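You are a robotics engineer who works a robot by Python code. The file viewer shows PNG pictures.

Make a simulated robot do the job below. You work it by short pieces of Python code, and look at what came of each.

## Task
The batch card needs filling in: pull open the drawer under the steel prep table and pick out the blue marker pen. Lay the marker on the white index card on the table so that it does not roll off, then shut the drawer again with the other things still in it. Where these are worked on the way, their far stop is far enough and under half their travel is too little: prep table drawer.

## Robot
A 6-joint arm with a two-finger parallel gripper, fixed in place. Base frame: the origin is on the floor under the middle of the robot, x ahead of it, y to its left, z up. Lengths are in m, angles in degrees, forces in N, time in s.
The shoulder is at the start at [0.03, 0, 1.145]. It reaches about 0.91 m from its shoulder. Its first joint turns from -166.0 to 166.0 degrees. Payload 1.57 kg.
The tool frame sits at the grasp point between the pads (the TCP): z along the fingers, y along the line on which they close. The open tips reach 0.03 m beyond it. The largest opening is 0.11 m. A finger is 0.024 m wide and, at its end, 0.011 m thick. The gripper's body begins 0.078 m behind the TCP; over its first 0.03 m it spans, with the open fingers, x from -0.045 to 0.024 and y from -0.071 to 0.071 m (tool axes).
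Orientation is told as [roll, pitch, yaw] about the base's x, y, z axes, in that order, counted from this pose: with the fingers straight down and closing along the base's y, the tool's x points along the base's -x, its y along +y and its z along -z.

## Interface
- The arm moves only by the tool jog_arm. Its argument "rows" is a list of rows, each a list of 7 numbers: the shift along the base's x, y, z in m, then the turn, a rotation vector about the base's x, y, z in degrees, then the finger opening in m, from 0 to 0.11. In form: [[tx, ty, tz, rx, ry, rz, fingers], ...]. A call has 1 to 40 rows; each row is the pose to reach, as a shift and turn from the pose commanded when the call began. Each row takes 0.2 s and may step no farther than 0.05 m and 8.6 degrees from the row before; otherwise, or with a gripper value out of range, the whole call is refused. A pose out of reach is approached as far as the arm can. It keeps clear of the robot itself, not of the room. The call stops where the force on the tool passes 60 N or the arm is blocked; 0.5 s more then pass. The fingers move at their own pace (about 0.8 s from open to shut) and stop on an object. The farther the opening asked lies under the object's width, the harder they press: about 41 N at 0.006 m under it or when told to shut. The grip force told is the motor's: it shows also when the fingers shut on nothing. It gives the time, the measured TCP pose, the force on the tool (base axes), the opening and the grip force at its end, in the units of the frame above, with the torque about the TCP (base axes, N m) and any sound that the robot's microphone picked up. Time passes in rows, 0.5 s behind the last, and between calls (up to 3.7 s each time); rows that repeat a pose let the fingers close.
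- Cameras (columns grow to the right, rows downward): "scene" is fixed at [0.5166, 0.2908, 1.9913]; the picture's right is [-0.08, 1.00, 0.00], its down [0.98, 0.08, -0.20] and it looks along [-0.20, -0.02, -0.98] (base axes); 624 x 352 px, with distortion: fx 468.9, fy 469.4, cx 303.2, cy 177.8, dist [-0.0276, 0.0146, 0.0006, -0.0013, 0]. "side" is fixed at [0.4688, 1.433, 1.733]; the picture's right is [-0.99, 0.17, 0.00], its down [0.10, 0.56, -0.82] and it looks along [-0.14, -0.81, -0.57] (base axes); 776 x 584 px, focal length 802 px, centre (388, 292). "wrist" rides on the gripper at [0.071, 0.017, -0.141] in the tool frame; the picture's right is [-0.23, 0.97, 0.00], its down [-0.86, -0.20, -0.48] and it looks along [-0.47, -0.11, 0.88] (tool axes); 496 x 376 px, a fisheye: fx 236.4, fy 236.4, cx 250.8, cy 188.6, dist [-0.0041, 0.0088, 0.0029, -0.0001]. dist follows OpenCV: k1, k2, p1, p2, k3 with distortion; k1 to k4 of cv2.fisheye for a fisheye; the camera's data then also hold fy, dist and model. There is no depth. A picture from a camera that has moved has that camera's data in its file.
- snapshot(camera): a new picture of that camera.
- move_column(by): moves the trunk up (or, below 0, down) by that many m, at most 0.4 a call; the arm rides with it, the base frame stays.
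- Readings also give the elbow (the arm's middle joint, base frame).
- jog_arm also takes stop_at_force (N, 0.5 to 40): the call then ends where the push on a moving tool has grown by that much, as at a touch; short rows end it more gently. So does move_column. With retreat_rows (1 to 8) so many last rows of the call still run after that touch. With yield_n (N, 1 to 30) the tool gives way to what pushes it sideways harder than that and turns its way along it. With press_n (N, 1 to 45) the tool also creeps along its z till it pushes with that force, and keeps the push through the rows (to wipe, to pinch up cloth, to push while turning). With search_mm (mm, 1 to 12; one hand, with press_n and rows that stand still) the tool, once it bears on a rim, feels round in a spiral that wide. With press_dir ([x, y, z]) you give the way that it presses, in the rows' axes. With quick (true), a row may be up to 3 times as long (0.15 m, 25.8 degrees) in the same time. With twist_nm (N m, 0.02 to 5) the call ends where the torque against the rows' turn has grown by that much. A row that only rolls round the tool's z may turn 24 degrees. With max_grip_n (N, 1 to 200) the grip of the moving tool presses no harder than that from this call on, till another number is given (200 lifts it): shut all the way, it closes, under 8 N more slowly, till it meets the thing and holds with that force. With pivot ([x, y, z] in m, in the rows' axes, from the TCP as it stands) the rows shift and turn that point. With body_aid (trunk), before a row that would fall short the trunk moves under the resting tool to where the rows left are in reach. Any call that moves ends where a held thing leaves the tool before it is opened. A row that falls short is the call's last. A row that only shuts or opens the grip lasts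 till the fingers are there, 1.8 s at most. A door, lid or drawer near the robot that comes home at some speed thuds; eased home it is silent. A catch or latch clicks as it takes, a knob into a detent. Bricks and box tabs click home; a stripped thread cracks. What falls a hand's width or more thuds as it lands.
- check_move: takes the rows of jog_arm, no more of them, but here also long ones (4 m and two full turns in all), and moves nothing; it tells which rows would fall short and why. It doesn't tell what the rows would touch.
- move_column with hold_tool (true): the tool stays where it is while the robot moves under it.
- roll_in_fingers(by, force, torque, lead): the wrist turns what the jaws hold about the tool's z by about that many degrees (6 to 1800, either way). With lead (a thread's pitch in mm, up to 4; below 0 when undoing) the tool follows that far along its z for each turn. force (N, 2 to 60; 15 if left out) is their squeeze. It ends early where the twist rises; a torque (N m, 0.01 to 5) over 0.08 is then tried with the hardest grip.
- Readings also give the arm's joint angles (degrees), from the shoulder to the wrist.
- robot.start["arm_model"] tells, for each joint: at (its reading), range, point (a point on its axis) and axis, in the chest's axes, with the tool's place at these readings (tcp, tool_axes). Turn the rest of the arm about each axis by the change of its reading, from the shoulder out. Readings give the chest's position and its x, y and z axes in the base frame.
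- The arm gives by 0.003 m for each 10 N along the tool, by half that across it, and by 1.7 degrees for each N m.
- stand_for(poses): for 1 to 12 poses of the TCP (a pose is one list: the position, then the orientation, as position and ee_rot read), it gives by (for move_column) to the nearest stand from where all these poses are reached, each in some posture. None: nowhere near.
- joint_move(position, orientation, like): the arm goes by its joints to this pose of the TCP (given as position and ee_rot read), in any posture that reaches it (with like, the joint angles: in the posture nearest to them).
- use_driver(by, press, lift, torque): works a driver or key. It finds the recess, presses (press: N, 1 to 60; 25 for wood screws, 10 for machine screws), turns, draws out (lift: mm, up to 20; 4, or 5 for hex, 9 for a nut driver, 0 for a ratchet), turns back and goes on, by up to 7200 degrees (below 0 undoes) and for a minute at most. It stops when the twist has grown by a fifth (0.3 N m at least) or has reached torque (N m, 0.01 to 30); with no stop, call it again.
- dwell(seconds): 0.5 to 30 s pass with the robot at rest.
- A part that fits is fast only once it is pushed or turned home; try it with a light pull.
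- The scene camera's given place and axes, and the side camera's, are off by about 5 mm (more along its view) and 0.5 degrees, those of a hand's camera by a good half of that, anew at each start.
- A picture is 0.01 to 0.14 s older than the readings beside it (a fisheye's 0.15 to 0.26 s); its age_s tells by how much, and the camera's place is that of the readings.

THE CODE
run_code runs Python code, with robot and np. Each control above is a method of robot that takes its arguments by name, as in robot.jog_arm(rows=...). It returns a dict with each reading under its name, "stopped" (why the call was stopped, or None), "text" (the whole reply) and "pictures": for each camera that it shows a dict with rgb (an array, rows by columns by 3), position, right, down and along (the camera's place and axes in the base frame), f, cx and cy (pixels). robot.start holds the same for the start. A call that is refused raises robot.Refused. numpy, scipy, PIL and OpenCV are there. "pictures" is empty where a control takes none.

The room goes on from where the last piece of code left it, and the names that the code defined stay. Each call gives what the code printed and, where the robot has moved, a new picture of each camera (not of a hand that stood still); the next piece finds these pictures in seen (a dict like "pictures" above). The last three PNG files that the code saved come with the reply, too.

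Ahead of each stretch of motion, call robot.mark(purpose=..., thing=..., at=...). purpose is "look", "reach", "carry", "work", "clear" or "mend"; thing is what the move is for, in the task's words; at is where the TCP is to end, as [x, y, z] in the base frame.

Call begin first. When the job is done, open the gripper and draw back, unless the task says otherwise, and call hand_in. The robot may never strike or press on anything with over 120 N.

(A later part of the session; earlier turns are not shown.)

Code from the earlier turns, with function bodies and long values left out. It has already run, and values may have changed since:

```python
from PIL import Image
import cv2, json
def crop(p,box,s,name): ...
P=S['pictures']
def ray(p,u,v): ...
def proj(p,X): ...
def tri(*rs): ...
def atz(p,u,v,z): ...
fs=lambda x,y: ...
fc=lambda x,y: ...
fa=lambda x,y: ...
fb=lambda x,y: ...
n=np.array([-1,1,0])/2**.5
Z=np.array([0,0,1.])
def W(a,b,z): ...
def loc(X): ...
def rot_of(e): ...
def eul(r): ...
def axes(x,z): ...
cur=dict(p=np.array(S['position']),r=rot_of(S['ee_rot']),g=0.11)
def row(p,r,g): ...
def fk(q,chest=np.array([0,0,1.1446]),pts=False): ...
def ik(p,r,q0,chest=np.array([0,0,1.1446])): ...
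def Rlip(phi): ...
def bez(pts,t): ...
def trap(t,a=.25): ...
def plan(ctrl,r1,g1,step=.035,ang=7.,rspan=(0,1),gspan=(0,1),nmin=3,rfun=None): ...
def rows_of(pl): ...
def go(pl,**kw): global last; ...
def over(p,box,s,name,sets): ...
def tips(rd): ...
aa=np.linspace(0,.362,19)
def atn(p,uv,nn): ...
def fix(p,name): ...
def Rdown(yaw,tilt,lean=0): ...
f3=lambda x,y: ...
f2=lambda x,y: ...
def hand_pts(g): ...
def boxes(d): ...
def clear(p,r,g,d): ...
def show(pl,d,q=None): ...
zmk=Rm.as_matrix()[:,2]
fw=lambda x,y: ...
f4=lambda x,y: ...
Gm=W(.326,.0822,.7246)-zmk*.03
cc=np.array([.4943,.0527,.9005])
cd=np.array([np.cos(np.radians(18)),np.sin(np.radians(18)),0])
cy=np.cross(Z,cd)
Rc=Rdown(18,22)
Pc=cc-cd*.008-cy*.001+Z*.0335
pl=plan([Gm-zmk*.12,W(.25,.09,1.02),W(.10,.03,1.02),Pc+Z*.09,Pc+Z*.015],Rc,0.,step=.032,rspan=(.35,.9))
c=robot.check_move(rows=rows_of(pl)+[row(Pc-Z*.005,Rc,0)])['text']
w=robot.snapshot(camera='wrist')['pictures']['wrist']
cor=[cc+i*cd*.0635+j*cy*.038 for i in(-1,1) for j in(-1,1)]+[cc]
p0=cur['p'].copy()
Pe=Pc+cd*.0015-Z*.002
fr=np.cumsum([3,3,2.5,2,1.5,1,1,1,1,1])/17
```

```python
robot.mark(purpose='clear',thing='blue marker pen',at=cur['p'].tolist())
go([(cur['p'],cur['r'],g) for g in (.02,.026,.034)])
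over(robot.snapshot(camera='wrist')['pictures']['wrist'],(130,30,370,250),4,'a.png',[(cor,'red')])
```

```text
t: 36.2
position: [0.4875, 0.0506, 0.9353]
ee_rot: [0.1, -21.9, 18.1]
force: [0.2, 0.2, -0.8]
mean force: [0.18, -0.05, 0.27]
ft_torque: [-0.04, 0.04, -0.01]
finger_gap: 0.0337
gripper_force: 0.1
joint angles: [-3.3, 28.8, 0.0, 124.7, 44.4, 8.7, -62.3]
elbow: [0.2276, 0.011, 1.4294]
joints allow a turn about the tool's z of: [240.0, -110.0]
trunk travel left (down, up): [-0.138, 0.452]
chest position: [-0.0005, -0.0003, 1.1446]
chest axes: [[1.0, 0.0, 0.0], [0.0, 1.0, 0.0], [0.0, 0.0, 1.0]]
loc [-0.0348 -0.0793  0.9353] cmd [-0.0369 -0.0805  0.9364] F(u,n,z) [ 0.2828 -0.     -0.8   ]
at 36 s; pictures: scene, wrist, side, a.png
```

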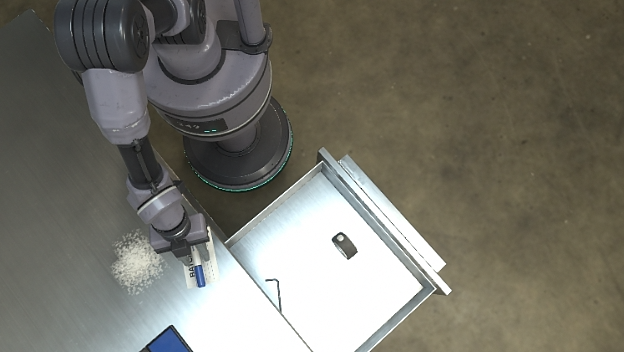

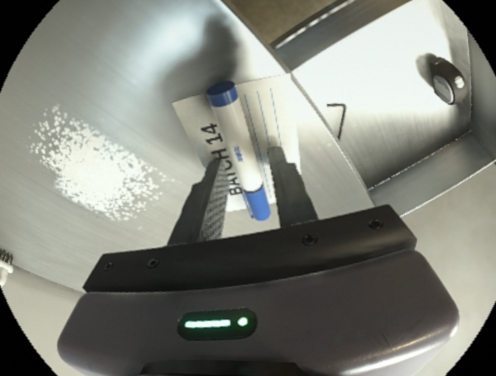

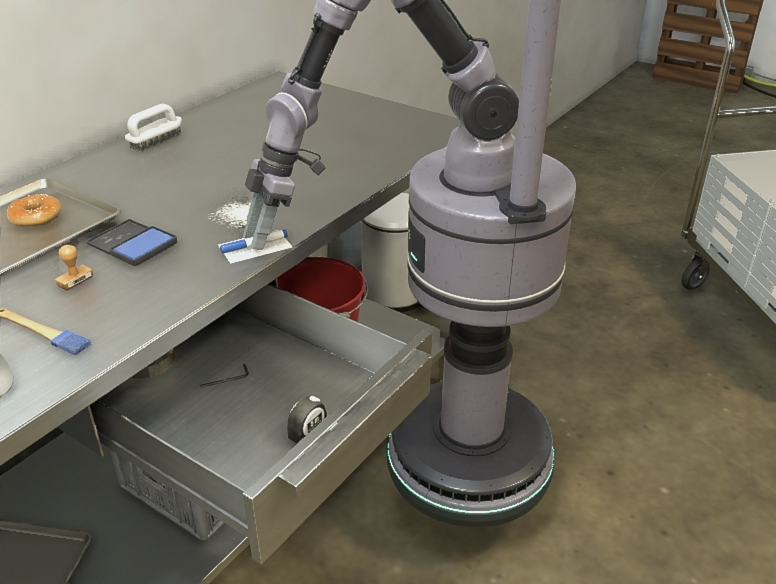

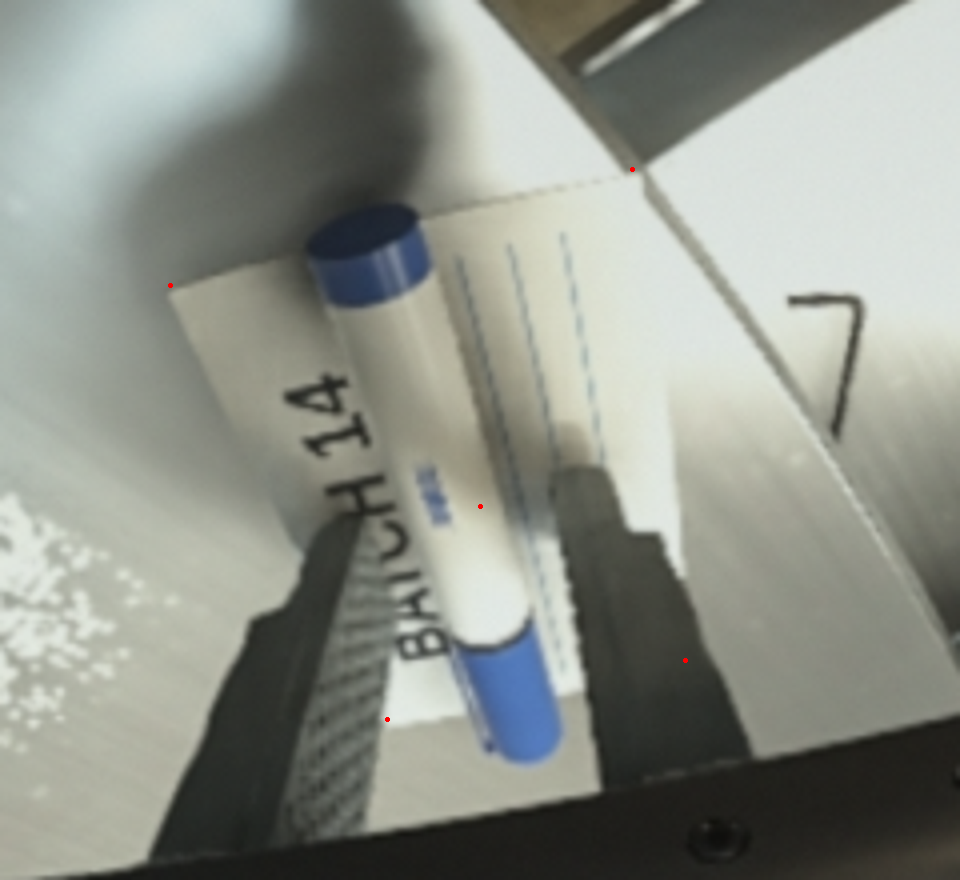

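```python
cur.update(p=np.array(last['position']),r=rot_of(last['ee_rot']),g=.034)
Rp=Rdown(45,0,-20);zp=Rp.as_matrix()[:,2]
lead=Rp.apply([0,-.011,.03]);print(lead@n,lead[2])
def Ppush(nn): return W(.16,nn,.837)-lead
Q=Ppush(.356+.02)
pl=plan([cur['p']+Z*.13,W(0,0,1.03),W(.15,.36,1.0),Q+n*.04+Z*.12,Q],Rp,0.,rspan=(.08,.75),gspan=(.3,.75))
show(pl+[(Ppush(d),Rp,0) for d in (.2,.1,.006)],.35)
print(clear(Ppush(.012),Rp,0,0))
print(len(pl),robot.check_move(rows=rows_of(pl+[(Ppush(d),Rp,0) for d in (.2,.1,0)]))['text'])
```

```text
-0.020597223128415054 -0.024428557046994894
[-0.035 -0.079  0.939] [ -3.  28. 125.  41.   9. -59.] ('table', 0.007) 
[-0.035 -0.079  0.95 ] [ -3.  27. 124.  33.  11. -52.] ('table', 0.017) 
[-0.034 -0.076  0.967] [ -4.  24. 124.  24.  14. -44.] ('table', 0.035) 
[-0.03  -0.067  0.99 ] [ -6.  21. 123.  10.  18. -31.] ('table', 0.057) 
[-0.02  -0.044  1.009] [-11.  18. 123.  -5.  23. -18.] ('table', 0.075) 
[-0.007 -0.014  1.018] [-17.  17. 122. -15.  27.  -7.] ('table', 0.086) 
[0.006 0.018 1.021] [-23.  17. 121. -22.  31.   0.] ('table', 0.093) 
[0.019 0.049 1.021] [-29.  17. 120. -27.  34.   6.] ('table', 0.102) 
[0.032 0.081 1.02 ] [-34.  19. 118. -31.  38.  11.] ('table', 0.118) 
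[0.044 0.113 1.018] [-40.  21. 115. -33.  42.  14.] ('table', 0.139) 
[0.057 0.144 1.015] [-45.  23. 112. -35.  45.  17.] ('table', 0.162) 
[0.069 0.176 1.011] [-49.  26. 108. -36.  50.  18.] ('front', 0.164) 
[0.082 0.207 1.006] [-53.  29. 104. -37.  54.  19.] ('front', 0.141) 
[0.094 0.239 1.   ] [-57.  33.  98. -38.  58.  18.] ('front', 0.121) 
[0.106 0.27  0.994] [-60.  37.  93. -39.  63.  17.] ('front', 0.105) 
[0.118 0.301 0.986] [-63.  41.  86. -40.  68.  16.] ('front', 0.094) 
[0.129 0.332 0.976] [-66.  46.  78. -41.  74.  13.] ('front', 0.086) 
[0.14  0.361 0.963] [-69.  53.  69. -43.  81.  10.] ('lip', 0.081) 
[0.151 0.387 0.944] [-71.  58.  61. -43.  84.   9.] ('lip', 0.069) 
[0.157 0.403 0.917] [-72.  63.  56. -43.  85.  10.] ('lip', 0.05) 
[0.159 0.404 0.893] [-72.  66.  55. -43.  83.  11.] ('lip', 0.033) 
[0.16  0.401 0.875] [-71.  68.  55. -42.  81.  12.] ('lip', 0.024) 
[0.16  0.398 0.865] [-71.  68.  55. -42.  79.  13.] ('lip', 0.021) 
[0.16  0.397 0.861] [-71.  69.  55. -42.  79.  13.] ('lip', 0.02) 
[0.16  0.221 0.861] [-55.  59.  76. -42.  60.  11.] ('tape', 0.039) 
[0.16  0.121 0.861] [-45.  58.  79. -42.  54.   5.] ('tape', 0.056) 
[0.16  0.027 0.861] [-35.  59.  76. -42.  52.  -3.] ('table', 0.031) 
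('lip', 0.006)
24 every row is in reach
at 36 s; pictures: scene, wrist, side
```

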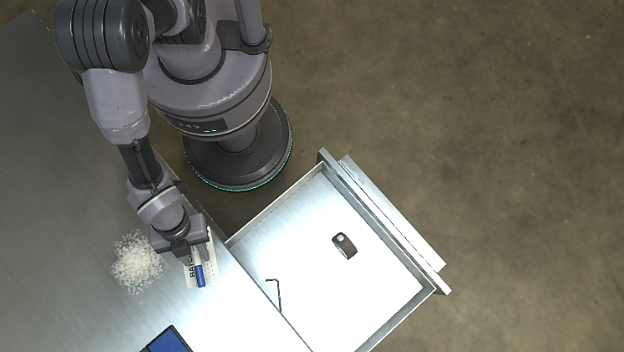

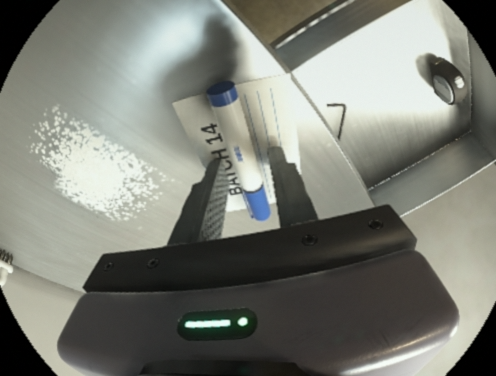

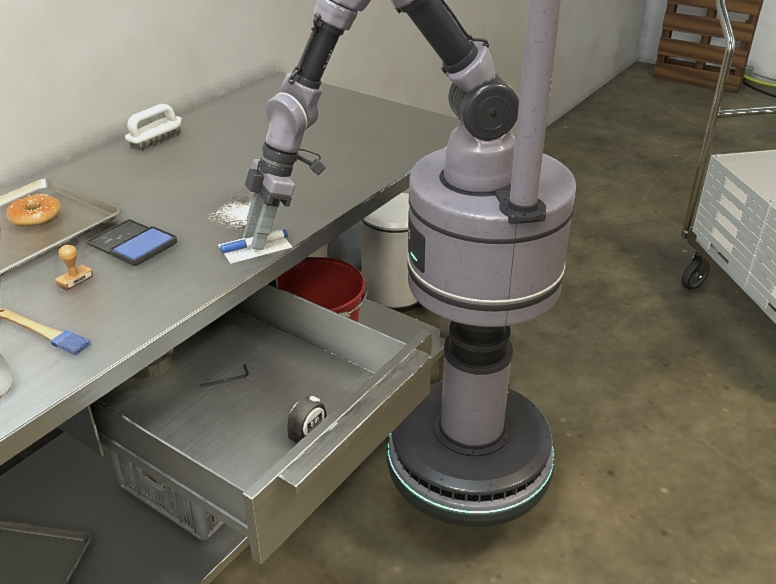

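```python
Q=Ppush(.356+.012)
pl=plan([cur['p']+Z*.13,W(0,0,1.02),W(.15,.36,.98),Q+n*.04+Z*.11,Q],Rp,0.,rspan=(.09,.75),gspan=(.3,.75))
print(min(clear(p,r,g,.35)[1] for p,r,g in pl[3:]))
robot.mark(purpose='reach',thing='prep table drawer',at=Q.tolist())
go(pl)
over(fix(robot.snapshot(camera='side')['pictures']['side'],'side'),(270,320,450,500),5,'c.png',[([W(a_,.356,z_) for a_ in aa for z_ in(.85,.827)],'red')])
```

```text
0.012
t: 41.2
position: [0.2944, 0.517, 0.8628]
ee_rot: [-20.3, -0.1, 44.9]
force: [0.6, 0.6, -0.1]
ft_torque: [-0.01, 0.03, 0.0]
finger_gap: 0.0
gripper_force: 30.3
joint angles: [-70.5, 67.8, 0.0, 57.1, -42.0, 77.4, 14.0]
elbow: [0.1403, 0.3128, 1.2398]
joints allow a turn about the tool's z of: [150.0, -180.0]
trunk travel left (down, up): [-0.138, 0.452]
chest position: [-0.0004, -0.0004, 1.1446]
chest axes: [[1.0, 0.0, -0.0001], [0.0, 1.0, 0.0001], [0.0001, -0.0001, 1.0]]
loc [0.1585 0.387  0.8628] cmd [0.16   0.3886 0.8614] F(u,n,z) [ 0.8485  0.     -0.1   ]
at 41 s; pictures: scene, wrist, side, c.png
```

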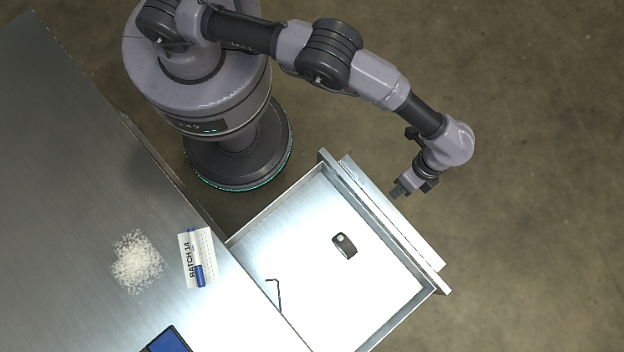

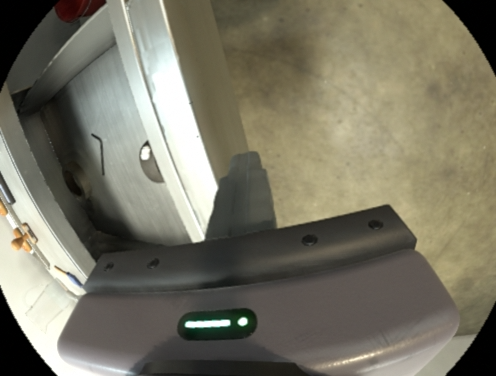

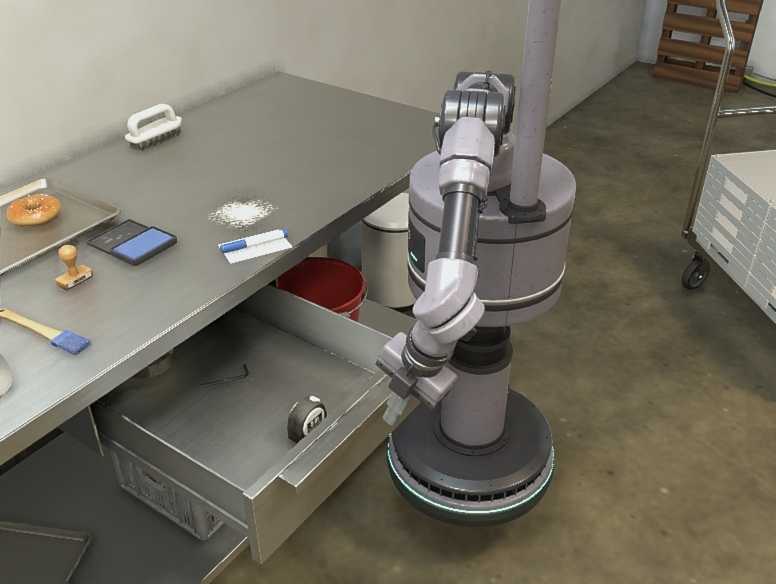

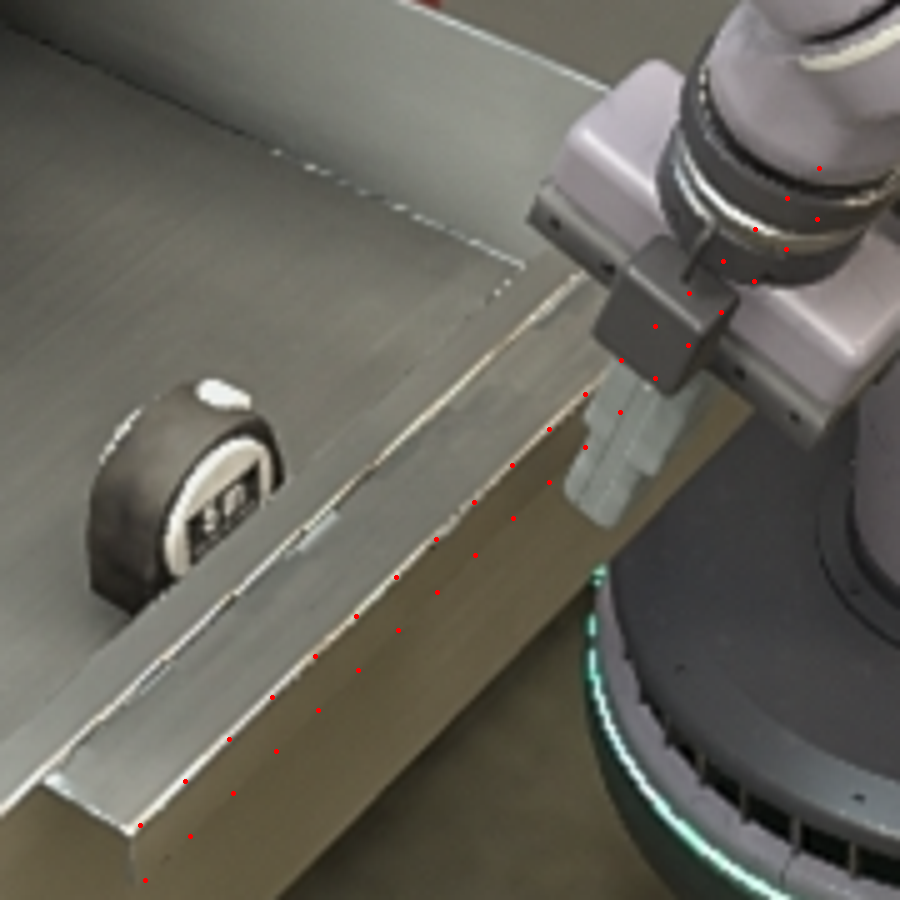

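```python
robot.mark(purpose='work',thing='prep table drawer',at=Ppush(.006).tolist())
pl=plan([Ppush(.028)],Rp,0.,step=.013);print(len(pl))
go(pl)
if not last['stopped'] and np.linalg.norm(last['force'])<10:
    p0=cur['p'].copy();pe=Ppush(0.)
    fr=np.cumsum([3,3,3,3,2.5,2,2,1.5,1.5,1.5,1.5,1.5,1,1]);fr=fr/fr[-1]
    go([(p0+(pe-p0)*f,Rp,0.) for f in fr],stop_at_force=8)
```

```text
33
t: 47.9
position: [0.533, 0.2783, 0.8613]
ee_rot: [-19.7, -0.2, 44.8]
force: [-3.9, 3.4, -2.8]
ft_torque: [0.08, 0.16, -0.01]
finger_gap: 0.0
gripper_force: 29.5
joint angles: [-37.1, 58.5, 0.0, 77.5, -42.1, 52.1, -1.0]
elbow: [0.2796, 0.1871, 1.2937]
joints allow a turn about the tool's z of: [170.0, -170.0]
trunk travel left (down, up): [-0.138, 0.452]
chest position: [-0.0006, 0.0, 1.1446]
chest axes: [[1.0, 0.0, 0.0001], [0.0, 1.0, -0.0003], [-0.0001, 0.0003, 1.0]]
loc [0.1584 0.0495 0.8613] cmd [0.16   0.0486 0.8614] F(u,n,z) [-0.3536  5.1619 -2.8   ]
t: 50.5
position: [0.5485, 0.2645, 0.862]
ee_rot: [-20.0, -0.2, 45.0]
force: [0.6, 3.3, -0.3]
ft_torque: [0.12, 0.01, 0.09]
finger_gap: 0.0
gripper_force: 29.5
joint angles: [-35.2, 58.9, 0.0, 76.7, -42.4, 51.7, -2.6]
elbow: [0.2875, 0.1799, 1.2918]
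joints allow a turn about the tool's z of: [170.0, -170.0]
trunk travel left (down, up): [-0.138, 0.452]
chest position: [-0.0005, 0.0, 1.1446]
chest axes: [[1.0, 0.0, 0.0], [0.0, 1.0, -0.0002], [0.0, 0.0002, 1.0]]
heard: click
stopped in row 11: the force on the tool changed by as much as was asked; the commanded pose now lies on the row's line, as far along as the tool got
loc [0.1596 0.0288 0.862 ] cmd [0.1596 0.0288 0.862 ] F(u,n,z) [ 2.7577  1.9092 -0.3   ]
at 51 s; pictures: scene, wrist, side
```

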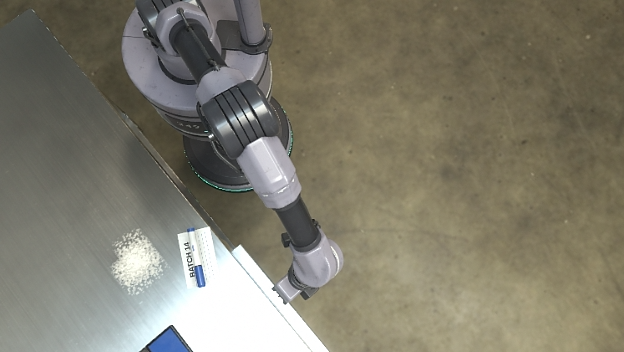

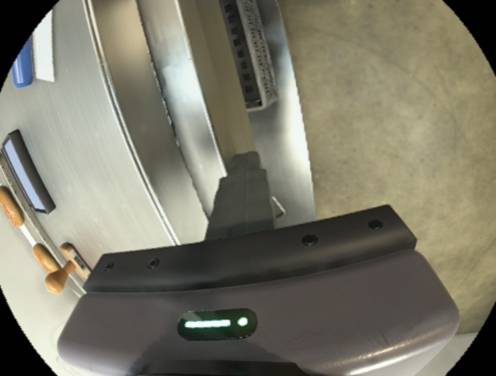

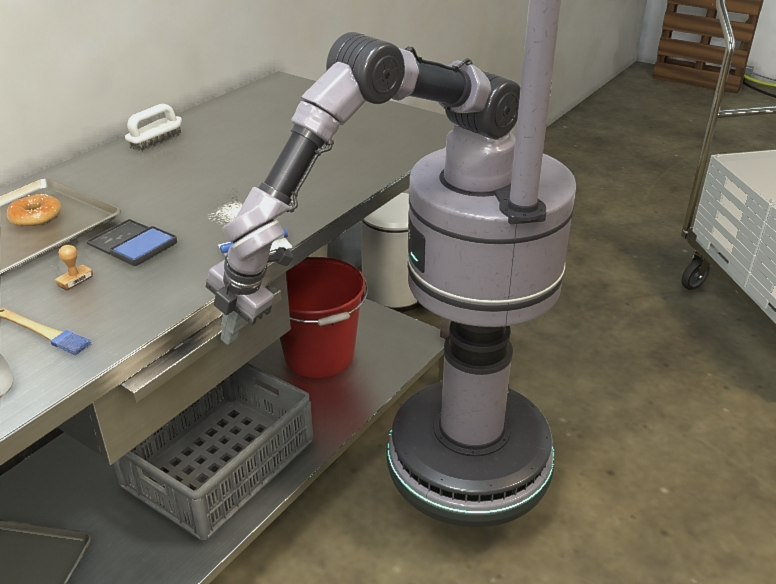

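```python
def pair(box,s,name,cam='side'):
    ims=[Image.fromarray(p['rgb']).crop(box) for p in (P[cam],seen[cam])]
    o=Image.new('RGB',(ims[0].width*2*s,ims[0].height*s))
    for i,im in enumerate(ims): o.paste(im.resize((im.width*s,im.height*s),Image.BICUBIC),(i*im.width*s,0))
    o.save(name)
pair((85,370,155,475),8,'a.png')
g0,g1=[cv2.cvtColor(p['rgb'],cv2.COLOR_RGB2GRAY).astype(np.float32) for p in (P['side'],seen['side'])]
for x0,y0,x1,y1 in ((124,385,146,408),(96,435,112,462)):
    print(cv2.findTransformECC(g0[y0:y1,x0:x1],g1[y0:y1,x0:x1],np.eye(2,3,dtype=np.float32),cv2.MOTION_TRANSLATION))
```

```text
(0.9988308847740056, array([[ 1.    ,  0.    ,  0.0017],
       [ 0.    ,  1.    , -0.0195]], dtype=float32))
(0.9998498872745959, array([[ 1.    ,  0.    , -0.023 ],
       [ 0.    ,  1.    , -0.1372]], dtype=float32))
at 51 s; pictures: a.png
```

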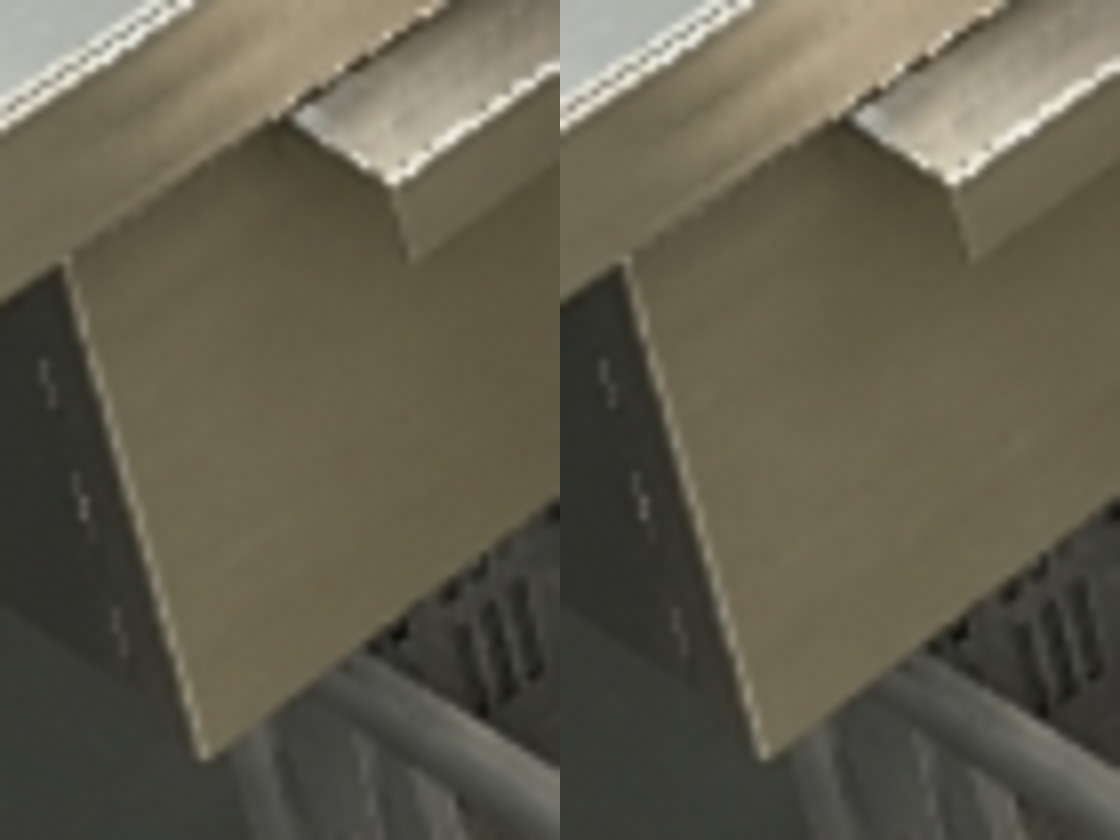

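```python
E=W(.15,.20,1.0)
robot.mark(purpose='clear',thing='prep table drawer',at=E.tolist())
pl=plan([cur['p']+n*.09,E],Rp,.11,step=.03,gspan=(.3,.95))
print([clear(p,r,g,0)[1] for p,r,g in pl])
go(pl)
seen2={k:robot.snapshot(camera=k)['pictures'][k] for k in('side','scene')}
over(seen2['side'],(80,190,330,470),4,'c.png',[])
over(seen2['scene'],(160,215,250,305),8,'b.png',[])
```

```text
[0.009, 0.031, 0.057, 0.073, 0.092, 0.114, 0.133, 0.151, 0.168, 0.174]
t: 52.9
position: [0.4193, 0.3788, 0.9987]
ee_rot: [-20.3, 0.2, 44.9]
force: [0.4, -0.4, -0.2]
ft_torque: [-0.01, -0.02, 0.02]
finger_gap: 0.1102
gripper_force: 0.0
joint angles: [-53.0, 43.7, 0.0, 79.2, -43.2, 73.3, -0.8]
elbow: [0.1878, 0.2069, 1.3694]
joints allow a turn about the tool's z of: [170.0, -170.0]
trunk travel left (down, up): [-0.138, 0.452]
chest position: [-0.0005, -0.0003, 1.1446]
chest axes: [[1.0, 0.0, 0.0], [0.0, 1.0, 0.0], [0.0, 0.0, 1.0]]
loc [0.1491 0.201  0.9987] cmd [0.15 0.2  1.  ] F(u,n,z) [ 0.     -0.5657 -0.2   ]
at 53 s; pictures: scene, wrist, side, c.png, b.png
```

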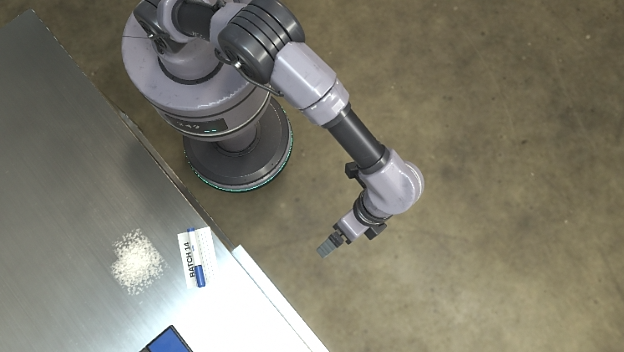

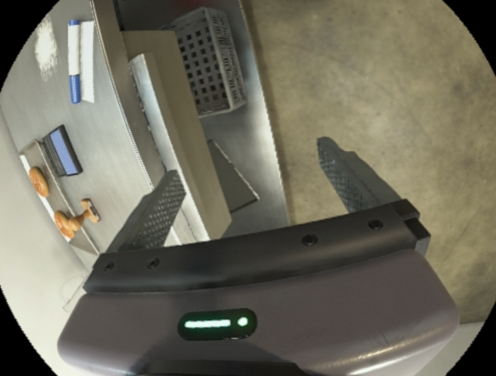

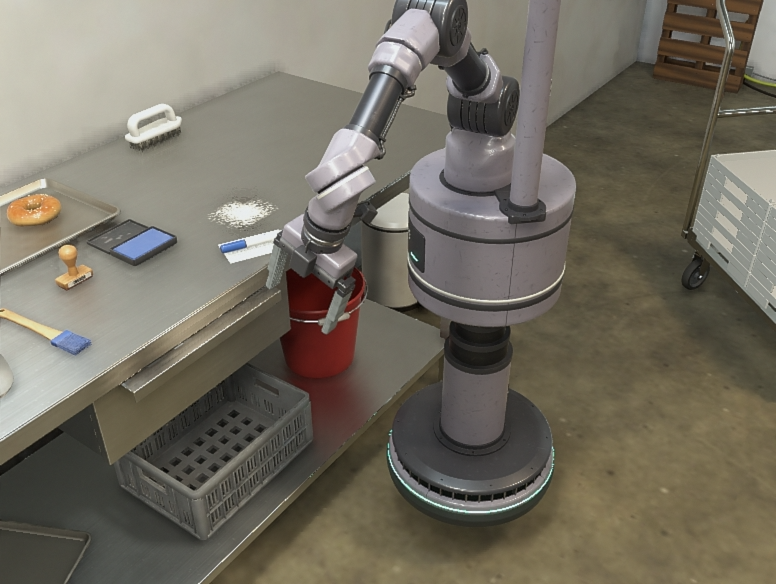

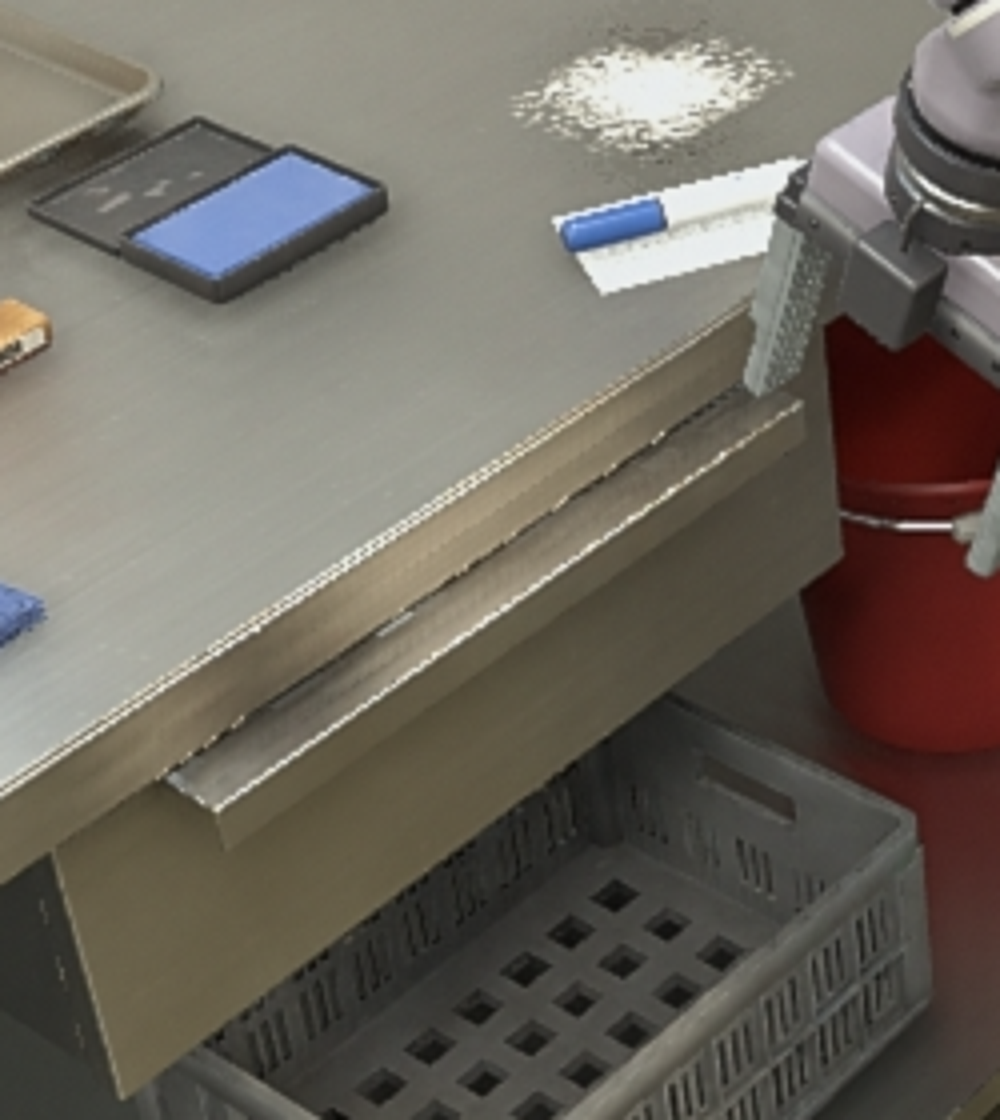

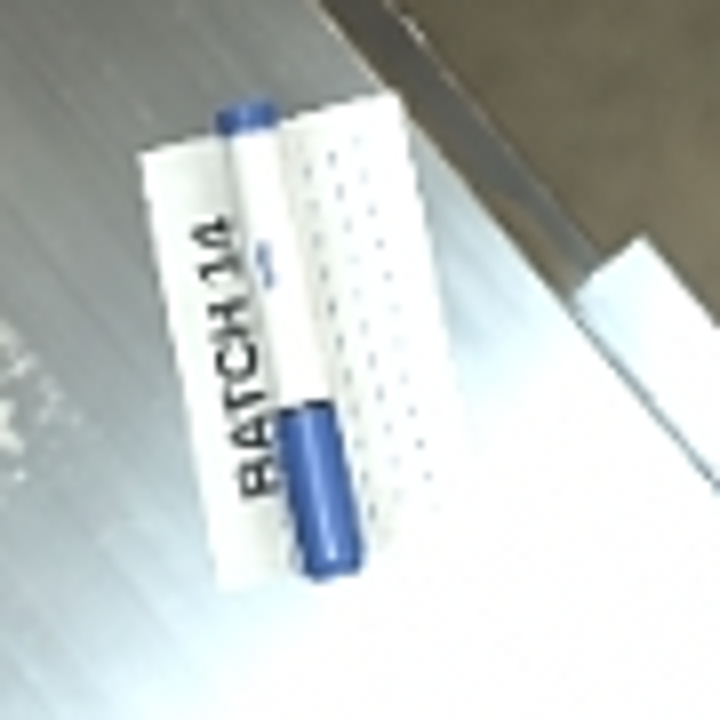

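Request:
hand_in()

```text
Handed in.
```

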